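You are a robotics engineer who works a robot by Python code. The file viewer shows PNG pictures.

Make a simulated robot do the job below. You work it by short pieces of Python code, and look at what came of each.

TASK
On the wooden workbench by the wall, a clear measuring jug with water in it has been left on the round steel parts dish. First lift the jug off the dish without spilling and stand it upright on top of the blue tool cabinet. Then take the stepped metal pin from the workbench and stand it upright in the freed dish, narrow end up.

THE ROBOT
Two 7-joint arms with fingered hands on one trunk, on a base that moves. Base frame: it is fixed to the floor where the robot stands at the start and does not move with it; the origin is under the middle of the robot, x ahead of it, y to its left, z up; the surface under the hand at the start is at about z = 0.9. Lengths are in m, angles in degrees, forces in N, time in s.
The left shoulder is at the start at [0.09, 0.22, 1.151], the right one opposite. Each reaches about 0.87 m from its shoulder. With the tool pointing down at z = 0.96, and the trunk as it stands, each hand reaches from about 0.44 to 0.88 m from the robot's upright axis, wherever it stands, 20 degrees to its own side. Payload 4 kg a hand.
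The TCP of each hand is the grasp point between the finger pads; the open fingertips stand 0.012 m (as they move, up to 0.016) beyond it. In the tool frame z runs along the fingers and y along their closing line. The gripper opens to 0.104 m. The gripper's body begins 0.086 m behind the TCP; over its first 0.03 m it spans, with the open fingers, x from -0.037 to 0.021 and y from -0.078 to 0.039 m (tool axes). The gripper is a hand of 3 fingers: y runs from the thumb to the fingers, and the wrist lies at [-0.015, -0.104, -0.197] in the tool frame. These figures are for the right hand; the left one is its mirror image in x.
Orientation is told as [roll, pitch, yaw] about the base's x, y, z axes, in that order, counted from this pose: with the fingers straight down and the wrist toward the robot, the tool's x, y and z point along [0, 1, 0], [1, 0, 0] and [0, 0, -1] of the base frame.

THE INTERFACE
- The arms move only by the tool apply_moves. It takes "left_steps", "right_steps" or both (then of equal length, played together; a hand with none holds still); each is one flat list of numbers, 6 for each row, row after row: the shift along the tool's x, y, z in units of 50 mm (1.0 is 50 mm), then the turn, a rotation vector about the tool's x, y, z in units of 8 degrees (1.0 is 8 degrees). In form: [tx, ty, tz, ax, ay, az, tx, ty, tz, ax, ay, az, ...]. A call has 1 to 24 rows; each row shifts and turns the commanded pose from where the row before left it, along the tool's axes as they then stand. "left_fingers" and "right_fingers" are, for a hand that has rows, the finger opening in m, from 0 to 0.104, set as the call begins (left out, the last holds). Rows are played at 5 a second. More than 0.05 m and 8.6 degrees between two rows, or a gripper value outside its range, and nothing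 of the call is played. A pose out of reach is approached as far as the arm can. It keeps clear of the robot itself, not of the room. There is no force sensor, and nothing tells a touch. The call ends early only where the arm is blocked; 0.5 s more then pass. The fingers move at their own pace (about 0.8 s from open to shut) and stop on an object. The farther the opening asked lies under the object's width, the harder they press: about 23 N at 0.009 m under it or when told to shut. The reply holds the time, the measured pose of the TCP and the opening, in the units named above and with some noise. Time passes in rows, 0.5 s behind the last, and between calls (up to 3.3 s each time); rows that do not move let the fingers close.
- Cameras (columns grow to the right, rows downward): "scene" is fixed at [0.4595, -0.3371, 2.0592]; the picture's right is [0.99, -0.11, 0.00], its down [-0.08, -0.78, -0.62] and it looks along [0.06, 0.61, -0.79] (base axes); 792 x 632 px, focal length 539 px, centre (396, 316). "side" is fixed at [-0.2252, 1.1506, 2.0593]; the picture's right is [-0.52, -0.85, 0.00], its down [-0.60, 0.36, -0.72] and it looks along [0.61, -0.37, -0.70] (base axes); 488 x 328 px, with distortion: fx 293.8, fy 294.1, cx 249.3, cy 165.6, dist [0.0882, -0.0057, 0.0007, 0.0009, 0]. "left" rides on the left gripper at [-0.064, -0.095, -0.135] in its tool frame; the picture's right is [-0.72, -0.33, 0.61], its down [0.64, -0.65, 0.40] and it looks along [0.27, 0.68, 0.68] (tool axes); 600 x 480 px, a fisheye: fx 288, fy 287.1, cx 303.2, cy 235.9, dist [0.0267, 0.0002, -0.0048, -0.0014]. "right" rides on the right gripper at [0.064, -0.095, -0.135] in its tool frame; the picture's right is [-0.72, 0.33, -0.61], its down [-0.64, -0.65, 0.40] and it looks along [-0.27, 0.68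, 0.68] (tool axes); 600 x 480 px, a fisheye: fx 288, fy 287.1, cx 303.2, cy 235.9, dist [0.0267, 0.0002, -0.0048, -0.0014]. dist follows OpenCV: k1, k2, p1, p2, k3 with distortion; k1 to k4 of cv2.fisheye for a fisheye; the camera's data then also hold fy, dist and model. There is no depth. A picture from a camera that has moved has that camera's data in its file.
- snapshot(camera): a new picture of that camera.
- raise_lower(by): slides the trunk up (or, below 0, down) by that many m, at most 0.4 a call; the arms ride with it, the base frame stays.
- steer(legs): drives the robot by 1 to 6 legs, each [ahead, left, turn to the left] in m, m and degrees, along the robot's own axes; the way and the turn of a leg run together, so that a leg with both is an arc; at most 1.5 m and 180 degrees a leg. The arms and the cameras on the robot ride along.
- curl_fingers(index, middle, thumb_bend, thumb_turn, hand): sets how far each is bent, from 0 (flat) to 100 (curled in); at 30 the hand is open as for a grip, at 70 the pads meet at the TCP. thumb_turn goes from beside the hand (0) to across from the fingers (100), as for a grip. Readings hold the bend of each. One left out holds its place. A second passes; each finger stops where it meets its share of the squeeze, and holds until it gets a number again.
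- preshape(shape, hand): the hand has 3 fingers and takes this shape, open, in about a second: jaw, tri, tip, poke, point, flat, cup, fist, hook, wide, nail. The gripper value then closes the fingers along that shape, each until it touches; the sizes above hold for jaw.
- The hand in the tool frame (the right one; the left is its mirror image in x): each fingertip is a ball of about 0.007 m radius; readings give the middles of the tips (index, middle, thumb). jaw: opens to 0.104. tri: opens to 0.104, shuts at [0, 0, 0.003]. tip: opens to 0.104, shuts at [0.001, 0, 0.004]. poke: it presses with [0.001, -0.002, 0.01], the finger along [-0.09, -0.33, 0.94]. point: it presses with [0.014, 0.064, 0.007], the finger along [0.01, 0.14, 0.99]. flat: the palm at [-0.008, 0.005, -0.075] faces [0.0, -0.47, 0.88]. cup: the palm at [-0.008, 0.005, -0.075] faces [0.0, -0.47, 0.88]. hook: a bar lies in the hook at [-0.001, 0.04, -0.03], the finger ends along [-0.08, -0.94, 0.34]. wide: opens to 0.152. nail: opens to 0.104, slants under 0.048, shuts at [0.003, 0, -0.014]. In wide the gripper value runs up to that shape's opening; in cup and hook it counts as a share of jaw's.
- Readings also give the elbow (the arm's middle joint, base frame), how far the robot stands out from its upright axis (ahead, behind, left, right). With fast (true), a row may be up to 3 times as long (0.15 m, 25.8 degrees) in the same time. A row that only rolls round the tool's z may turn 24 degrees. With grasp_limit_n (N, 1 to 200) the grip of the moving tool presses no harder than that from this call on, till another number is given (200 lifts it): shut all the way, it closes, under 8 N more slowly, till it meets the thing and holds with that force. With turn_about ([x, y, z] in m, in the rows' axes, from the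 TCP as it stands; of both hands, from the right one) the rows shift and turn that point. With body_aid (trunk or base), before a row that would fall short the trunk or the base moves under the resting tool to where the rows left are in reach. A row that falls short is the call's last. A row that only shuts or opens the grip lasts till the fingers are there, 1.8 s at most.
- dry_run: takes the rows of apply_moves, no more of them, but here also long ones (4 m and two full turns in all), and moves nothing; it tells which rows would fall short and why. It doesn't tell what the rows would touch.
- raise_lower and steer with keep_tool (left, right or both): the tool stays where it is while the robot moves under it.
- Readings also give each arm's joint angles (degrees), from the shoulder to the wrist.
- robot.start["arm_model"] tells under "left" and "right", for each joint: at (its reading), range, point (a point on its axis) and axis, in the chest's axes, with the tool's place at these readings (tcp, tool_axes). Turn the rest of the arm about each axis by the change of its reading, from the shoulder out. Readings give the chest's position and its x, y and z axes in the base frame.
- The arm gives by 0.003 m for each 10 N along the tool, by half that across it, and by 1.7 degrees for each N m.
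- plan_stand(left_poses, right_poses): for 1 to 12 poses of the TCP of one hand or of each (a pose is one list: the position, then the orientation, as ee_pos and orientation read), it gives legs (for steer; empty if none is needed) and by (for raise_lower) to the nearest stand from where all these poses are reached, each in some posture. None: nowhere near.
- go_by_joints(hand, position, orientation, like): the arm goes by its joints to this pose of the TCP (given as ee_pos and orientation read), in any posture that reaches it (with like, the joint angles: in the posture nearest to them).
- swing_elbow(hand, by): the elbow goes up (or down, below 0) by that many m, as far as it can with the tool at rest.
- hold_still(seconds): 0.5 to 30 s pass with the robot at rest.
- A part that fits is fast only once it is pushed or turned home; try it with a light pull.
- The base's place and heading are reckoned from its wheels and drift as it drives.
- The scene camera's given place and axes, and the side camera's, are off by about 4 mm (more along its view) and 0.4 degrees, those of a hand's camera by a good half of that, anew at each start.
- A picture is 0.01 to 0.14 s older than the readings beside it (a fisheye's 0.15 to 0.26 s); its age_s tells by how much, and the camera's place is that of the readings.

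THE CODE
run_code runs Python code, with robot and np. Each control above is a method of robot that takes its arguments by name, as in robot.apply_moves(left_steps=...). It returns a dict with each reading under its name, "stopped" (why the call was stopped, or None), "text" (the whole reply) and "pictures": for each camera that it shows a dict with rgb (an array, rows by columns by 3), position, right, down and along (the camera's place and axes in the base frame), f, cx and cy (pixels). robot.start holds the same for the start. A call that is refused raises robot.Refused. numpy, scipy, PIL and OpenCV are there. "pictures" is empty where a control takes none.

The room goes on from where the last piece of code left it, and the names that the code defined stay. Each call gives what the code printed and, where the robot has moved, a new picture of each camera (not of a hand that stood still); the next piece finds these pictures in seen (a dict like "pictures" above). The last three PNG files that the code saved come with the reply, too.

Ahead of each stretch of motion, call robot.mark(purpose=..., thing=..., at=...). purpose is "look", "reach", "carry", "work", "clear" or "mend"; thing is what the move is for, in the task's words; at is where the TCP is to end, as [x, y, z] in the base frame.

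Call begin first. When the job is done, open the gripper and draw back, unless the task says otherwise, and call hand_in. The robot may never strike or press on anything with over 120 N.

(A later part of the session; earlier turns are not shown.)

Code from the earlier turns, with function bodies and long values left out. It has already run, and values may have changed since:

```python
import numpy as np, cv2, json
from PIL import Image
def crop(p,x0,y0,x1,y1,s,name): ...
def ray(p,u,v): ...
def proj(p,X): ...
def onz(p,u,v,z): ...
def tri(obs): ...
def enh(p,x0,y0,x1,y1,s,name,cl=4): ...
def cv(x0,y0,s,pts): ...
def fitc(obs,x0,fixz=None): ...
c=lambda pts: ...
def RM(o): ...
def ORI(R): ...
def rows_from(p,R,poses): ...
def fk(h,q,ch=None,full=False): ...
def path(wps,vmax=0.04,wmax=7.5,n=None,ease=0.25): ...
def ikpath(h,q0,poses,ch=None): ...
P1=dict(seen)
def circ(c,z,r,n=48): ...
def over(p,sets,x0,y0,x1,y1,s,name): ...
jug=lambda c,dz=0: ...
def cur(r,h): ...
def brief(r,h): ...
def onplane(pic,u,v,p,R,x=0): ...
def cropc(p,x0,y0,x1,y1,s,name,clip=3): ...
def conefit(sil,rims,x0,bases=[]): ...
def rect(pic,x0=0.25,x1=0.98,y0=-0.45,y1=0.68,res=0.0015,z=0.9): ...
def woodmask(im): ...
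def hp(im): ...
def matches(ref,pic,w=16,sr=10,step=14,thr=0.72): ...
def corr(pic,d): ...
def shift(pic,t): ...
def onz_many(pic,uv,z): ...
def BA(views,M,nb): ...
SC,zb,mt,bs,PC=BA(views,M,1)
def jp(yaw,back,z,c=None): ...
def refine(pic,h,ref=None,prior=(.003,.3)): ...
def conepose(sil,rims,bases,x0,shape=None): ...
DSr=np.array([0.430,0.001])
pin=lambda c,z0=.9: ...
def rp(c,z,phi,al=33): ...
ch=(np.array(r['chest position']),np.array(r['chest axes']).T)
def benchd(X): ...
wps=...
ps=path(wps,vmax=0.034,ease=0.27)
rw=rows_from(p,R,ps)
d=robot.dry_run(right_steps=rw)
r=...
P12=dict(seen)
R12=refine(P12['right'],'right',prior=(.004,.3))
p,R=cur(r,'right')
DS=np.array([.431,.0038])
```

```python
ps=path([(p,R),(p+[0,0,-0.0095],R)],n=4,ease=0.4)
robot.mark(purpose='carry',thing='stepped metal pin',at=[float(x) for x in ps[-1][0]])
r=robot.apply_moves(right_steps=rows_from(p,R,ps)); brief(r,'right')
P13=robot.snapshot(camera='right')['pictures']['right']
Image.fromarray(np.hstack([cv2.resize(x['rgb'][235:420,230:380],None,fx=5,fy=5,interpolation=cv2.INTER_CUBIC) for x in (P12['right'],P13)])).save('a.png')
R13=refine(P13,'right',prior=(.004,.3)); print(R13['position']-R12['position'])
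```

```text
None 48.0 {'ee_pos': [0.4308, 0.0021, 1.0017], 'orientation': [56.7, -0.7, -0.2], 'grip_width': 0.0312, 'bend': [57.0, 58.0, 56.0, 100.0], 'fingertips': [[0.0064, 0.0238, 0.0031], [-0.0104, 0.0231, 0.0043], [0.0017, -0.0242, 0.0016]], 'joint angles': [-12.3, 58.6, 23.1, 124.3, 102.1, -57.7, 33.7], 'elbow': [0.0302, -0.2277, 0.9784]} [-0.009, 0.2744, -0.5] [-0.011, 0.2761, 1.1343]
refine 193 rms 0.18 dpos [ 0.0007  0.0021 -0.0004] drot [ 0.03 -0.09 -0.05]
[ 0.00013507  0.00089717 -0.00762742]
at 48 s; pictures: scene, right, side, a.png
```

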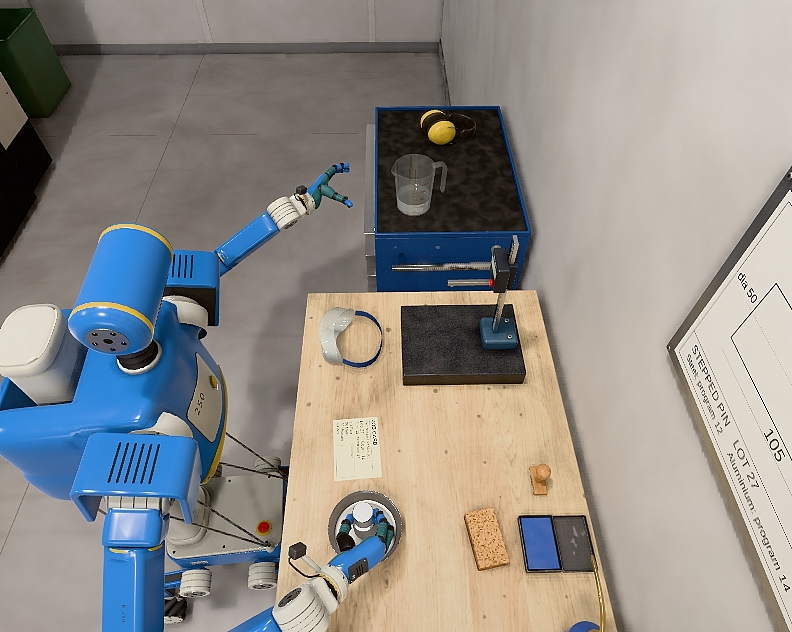

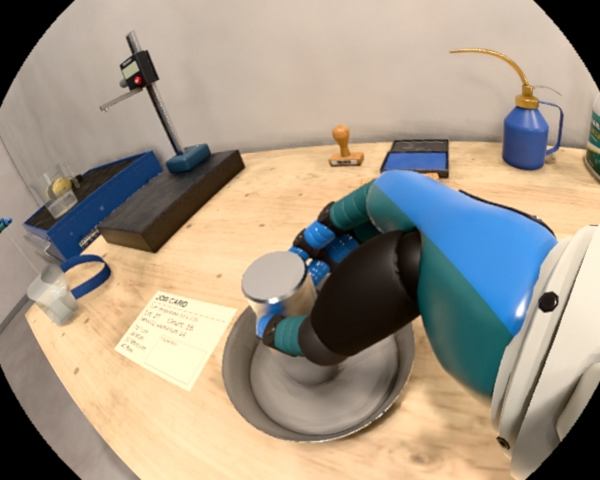

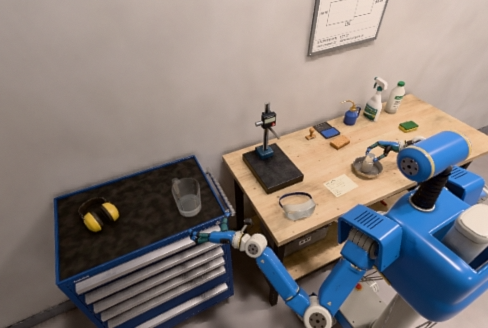

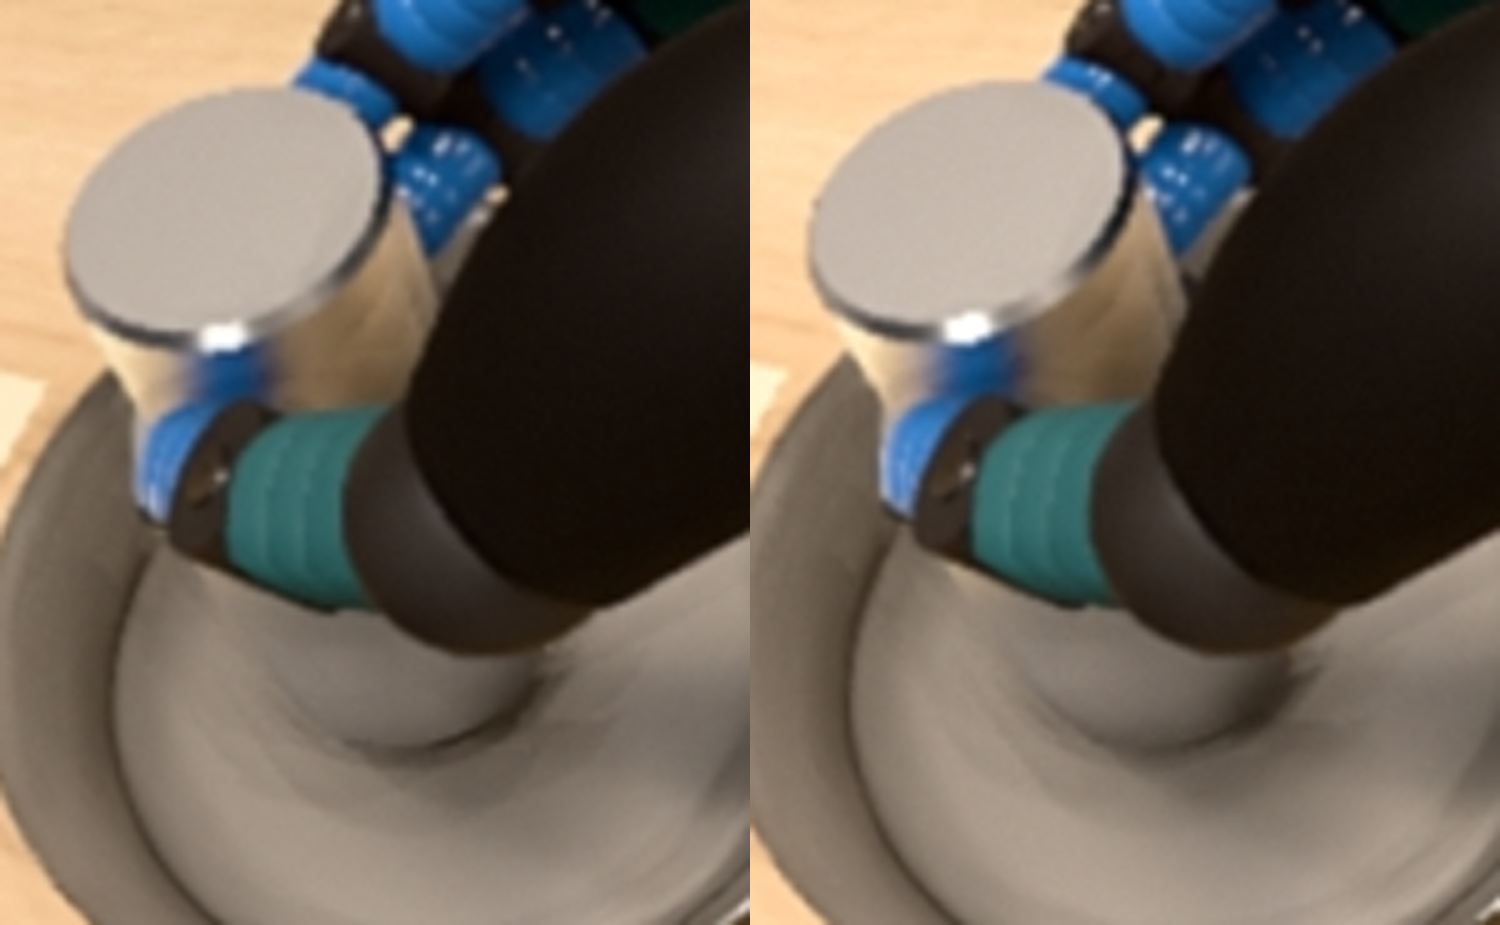

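```python
p,R=cur(r,'right')
ps=[(p,R)]*3+path([(p,R),(p-0.06*R[:,2],R),(p+[0,-0.13,0.115],R)],vmax=0.03,ease=0.35)
rw=rows_from(p,R,ps)
d=robot.dry_run(right_steps=rw); print(d['text'])
if 'every row is in reach' in d['text']:
    robot.mark(purpose='clear',thing='stepped metal pin',at=[float(x) for x in ps[-1][0]])
    r=robot.apply_moves(right_steps=rw,right_fingers=0.09); brief(r,'right')
```

```text
every row is in reach
right fingertips at the last pose, as now bent (base frame): [[0.455, -0.124, 1.116], [0.454, -0.133, 1.102], [0.407, -0.128, 1.112]]
None 51.9 {'ee_pos': [0.4294, -0.1302, 1.1137], 'orientation': [56.8, -0.4, -0.3], 'grip_width': 0.0904, 'bend': [36.0, 36.0, 35.0, 98.0], 'fingertips': [[0.0063, 0.0519, 0.0044], [-0.0116, 0.0527, 0.004], [-0.0003, -0.0529, 0.0023]], 'joint angles': [-6.3, 68.7, 39.3, 102.0, 118.9, -77.8, 26.7], 'elbow': [0.0566, -0.2549, 1.0346]} [-0.009, 0.2743, -0.5] [-0.0112, 0.2743, 1.1337]
at 52 s; pictures: scene, right, side
```

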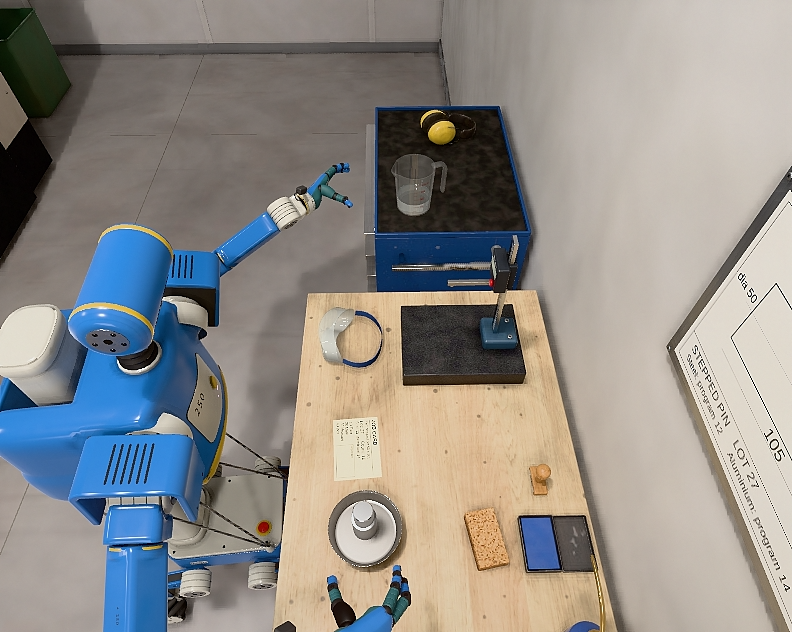

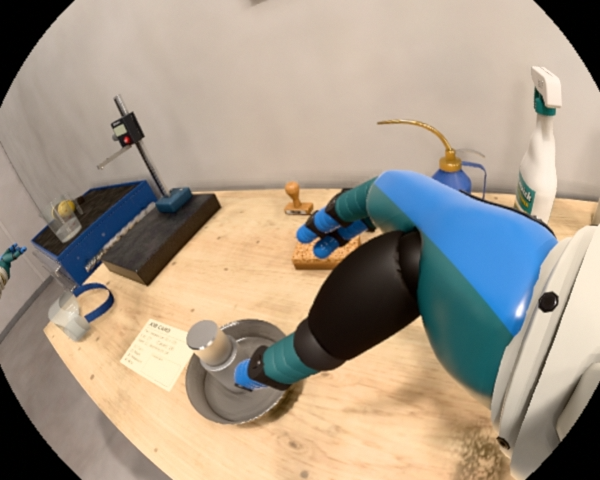

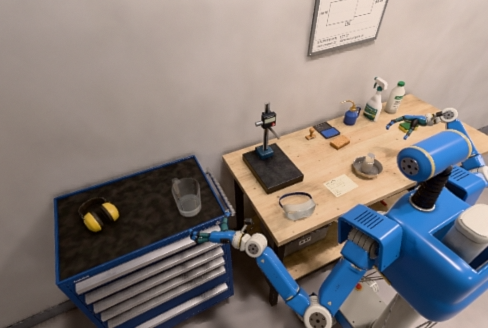

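```python
PF=dict(seen); SF=dict(SC); SF['rgb']=PF['scene']['rgb']
LF=corr(robot.snapshot(camera='left')['pictures']['left'],mt['left']); RF=refine(PF['right'],'right')
over(RF,pin(np.array([.4305,.0055]),0.913),170,305,305,435,7,'a.png')
over(LF,[circ([.648,.94],.959,.0479),circ([.648,.94],.959+.142,.0585),circ([.648,.94],.959+.0445,.0505)],300,230,490,420,5,'b.png')
Image.fromarray(np.hstack([cv2.resize(x['rgb'][90:632,270:630],None,fx=2,fy=2,interpolation=cv2.INTER_CUBIC) for x in (P1['scene'],PF['scene'])])).save('c.png')
```

```text
refine 204 rms 0.14 dpos [ 0.0022  0.0015 -0.0002] drot [-0.06 -0.13  0.01]
at 52 s; pictures: a.png, b.png, c.png
```

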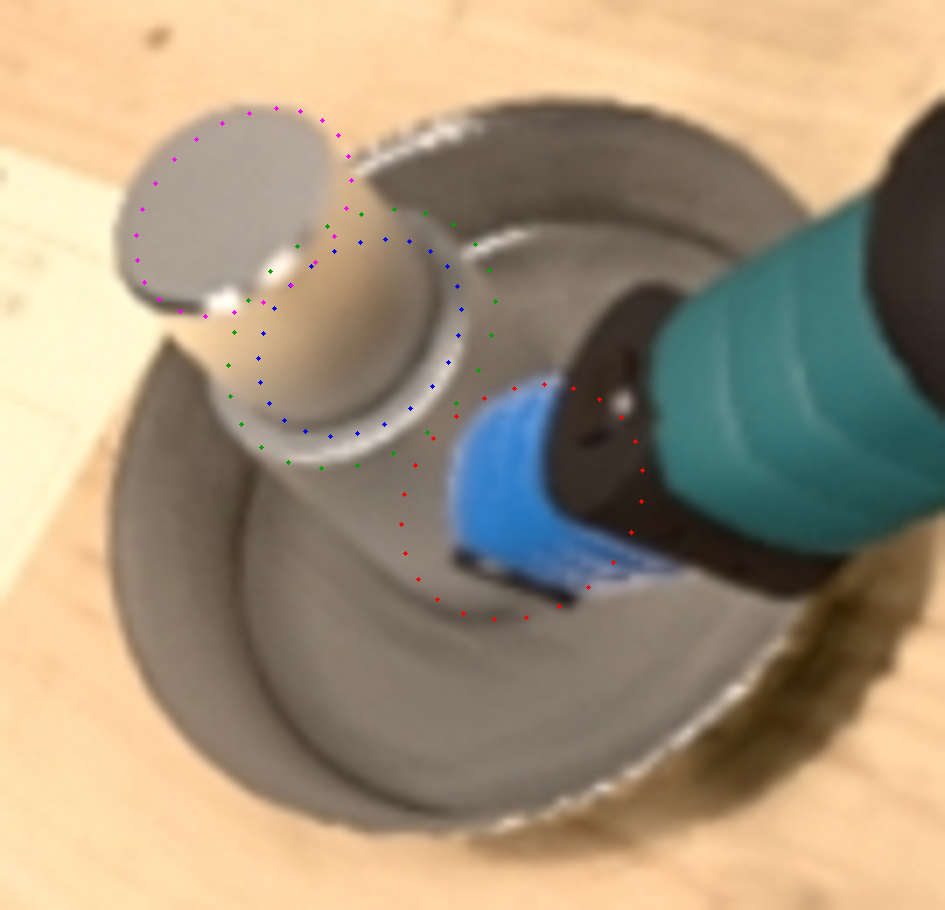

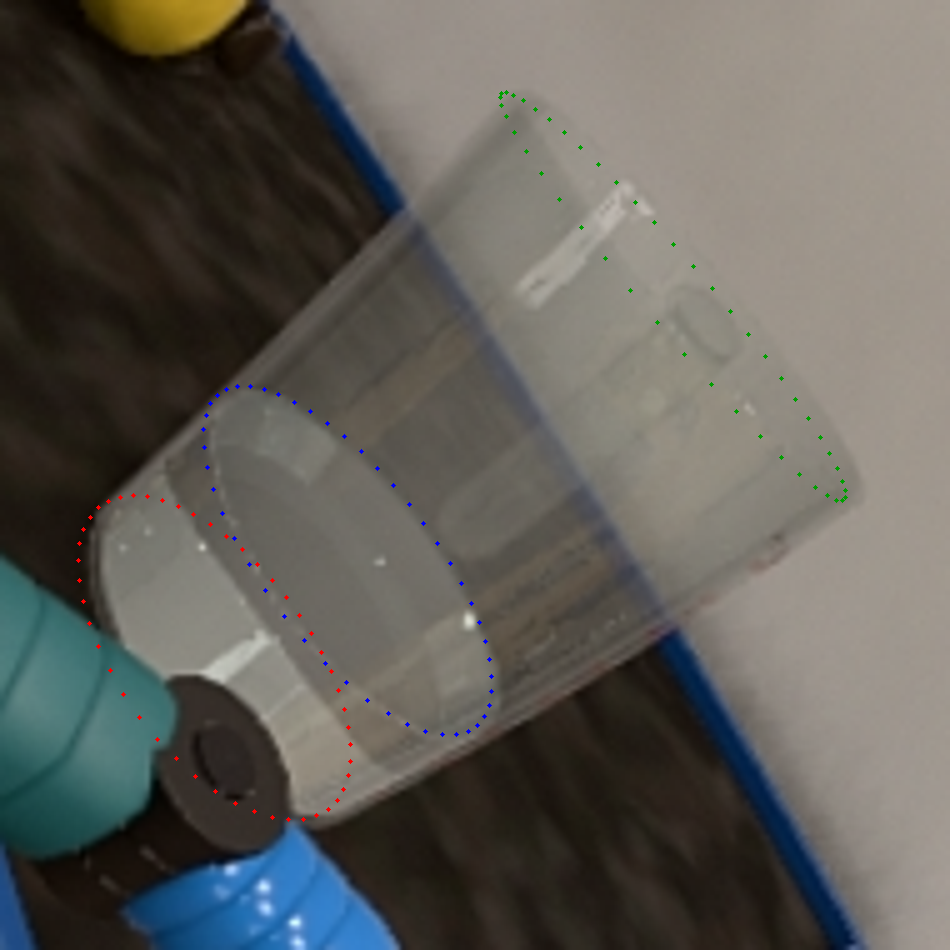

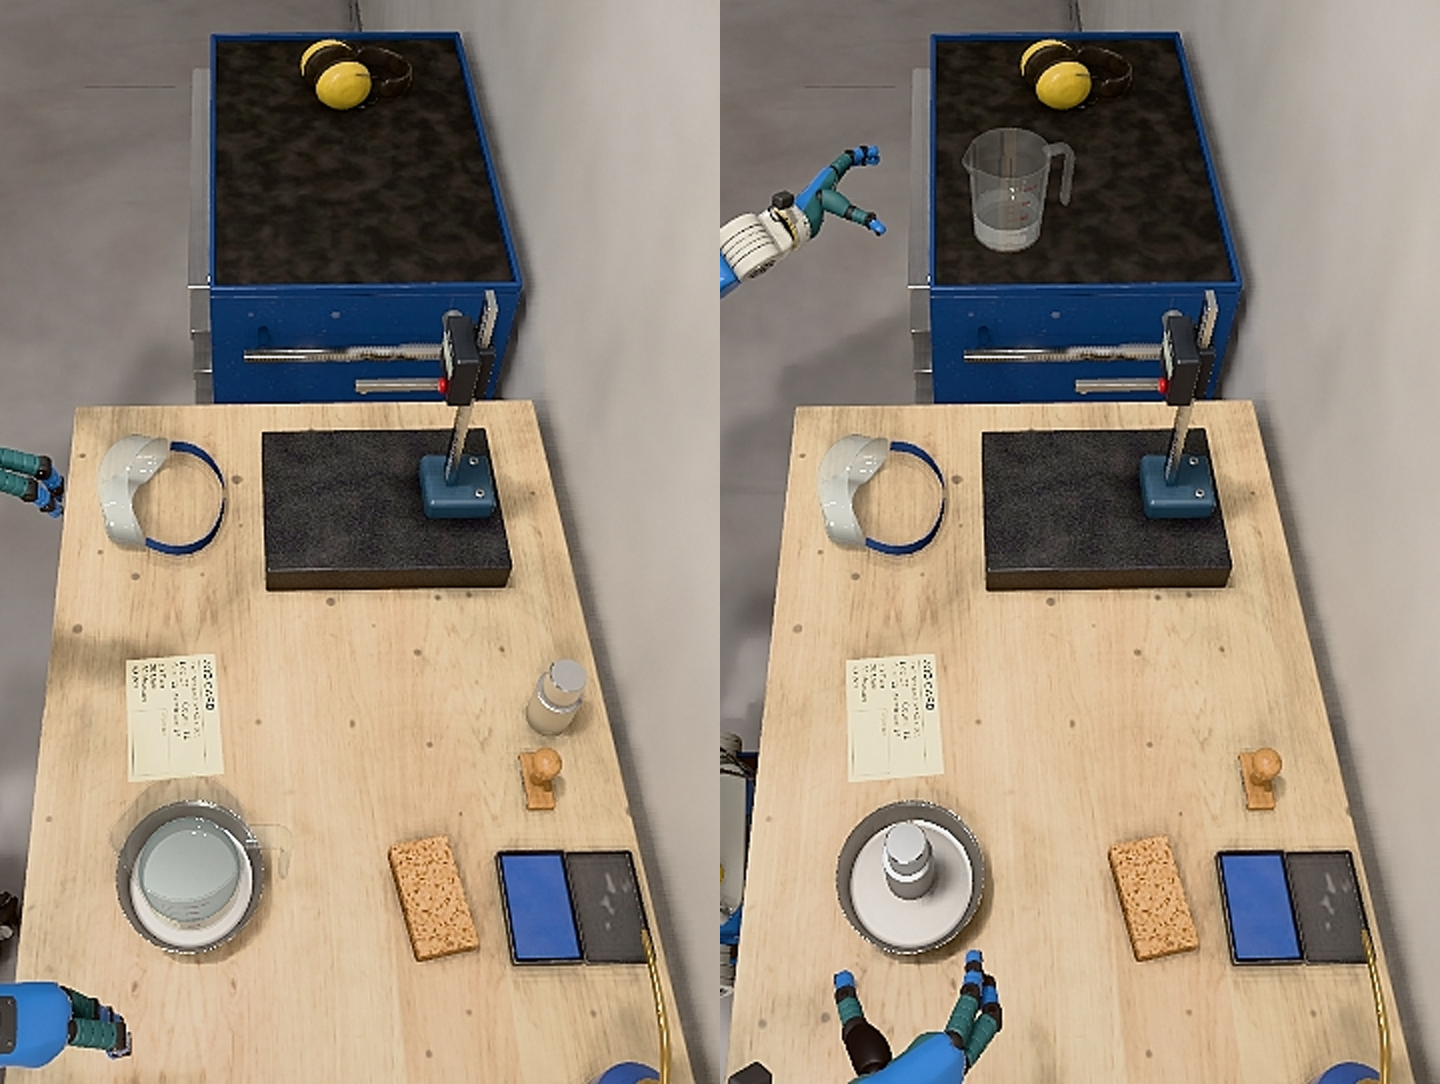

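Request:
hand_in()

```text
Handed in.
```

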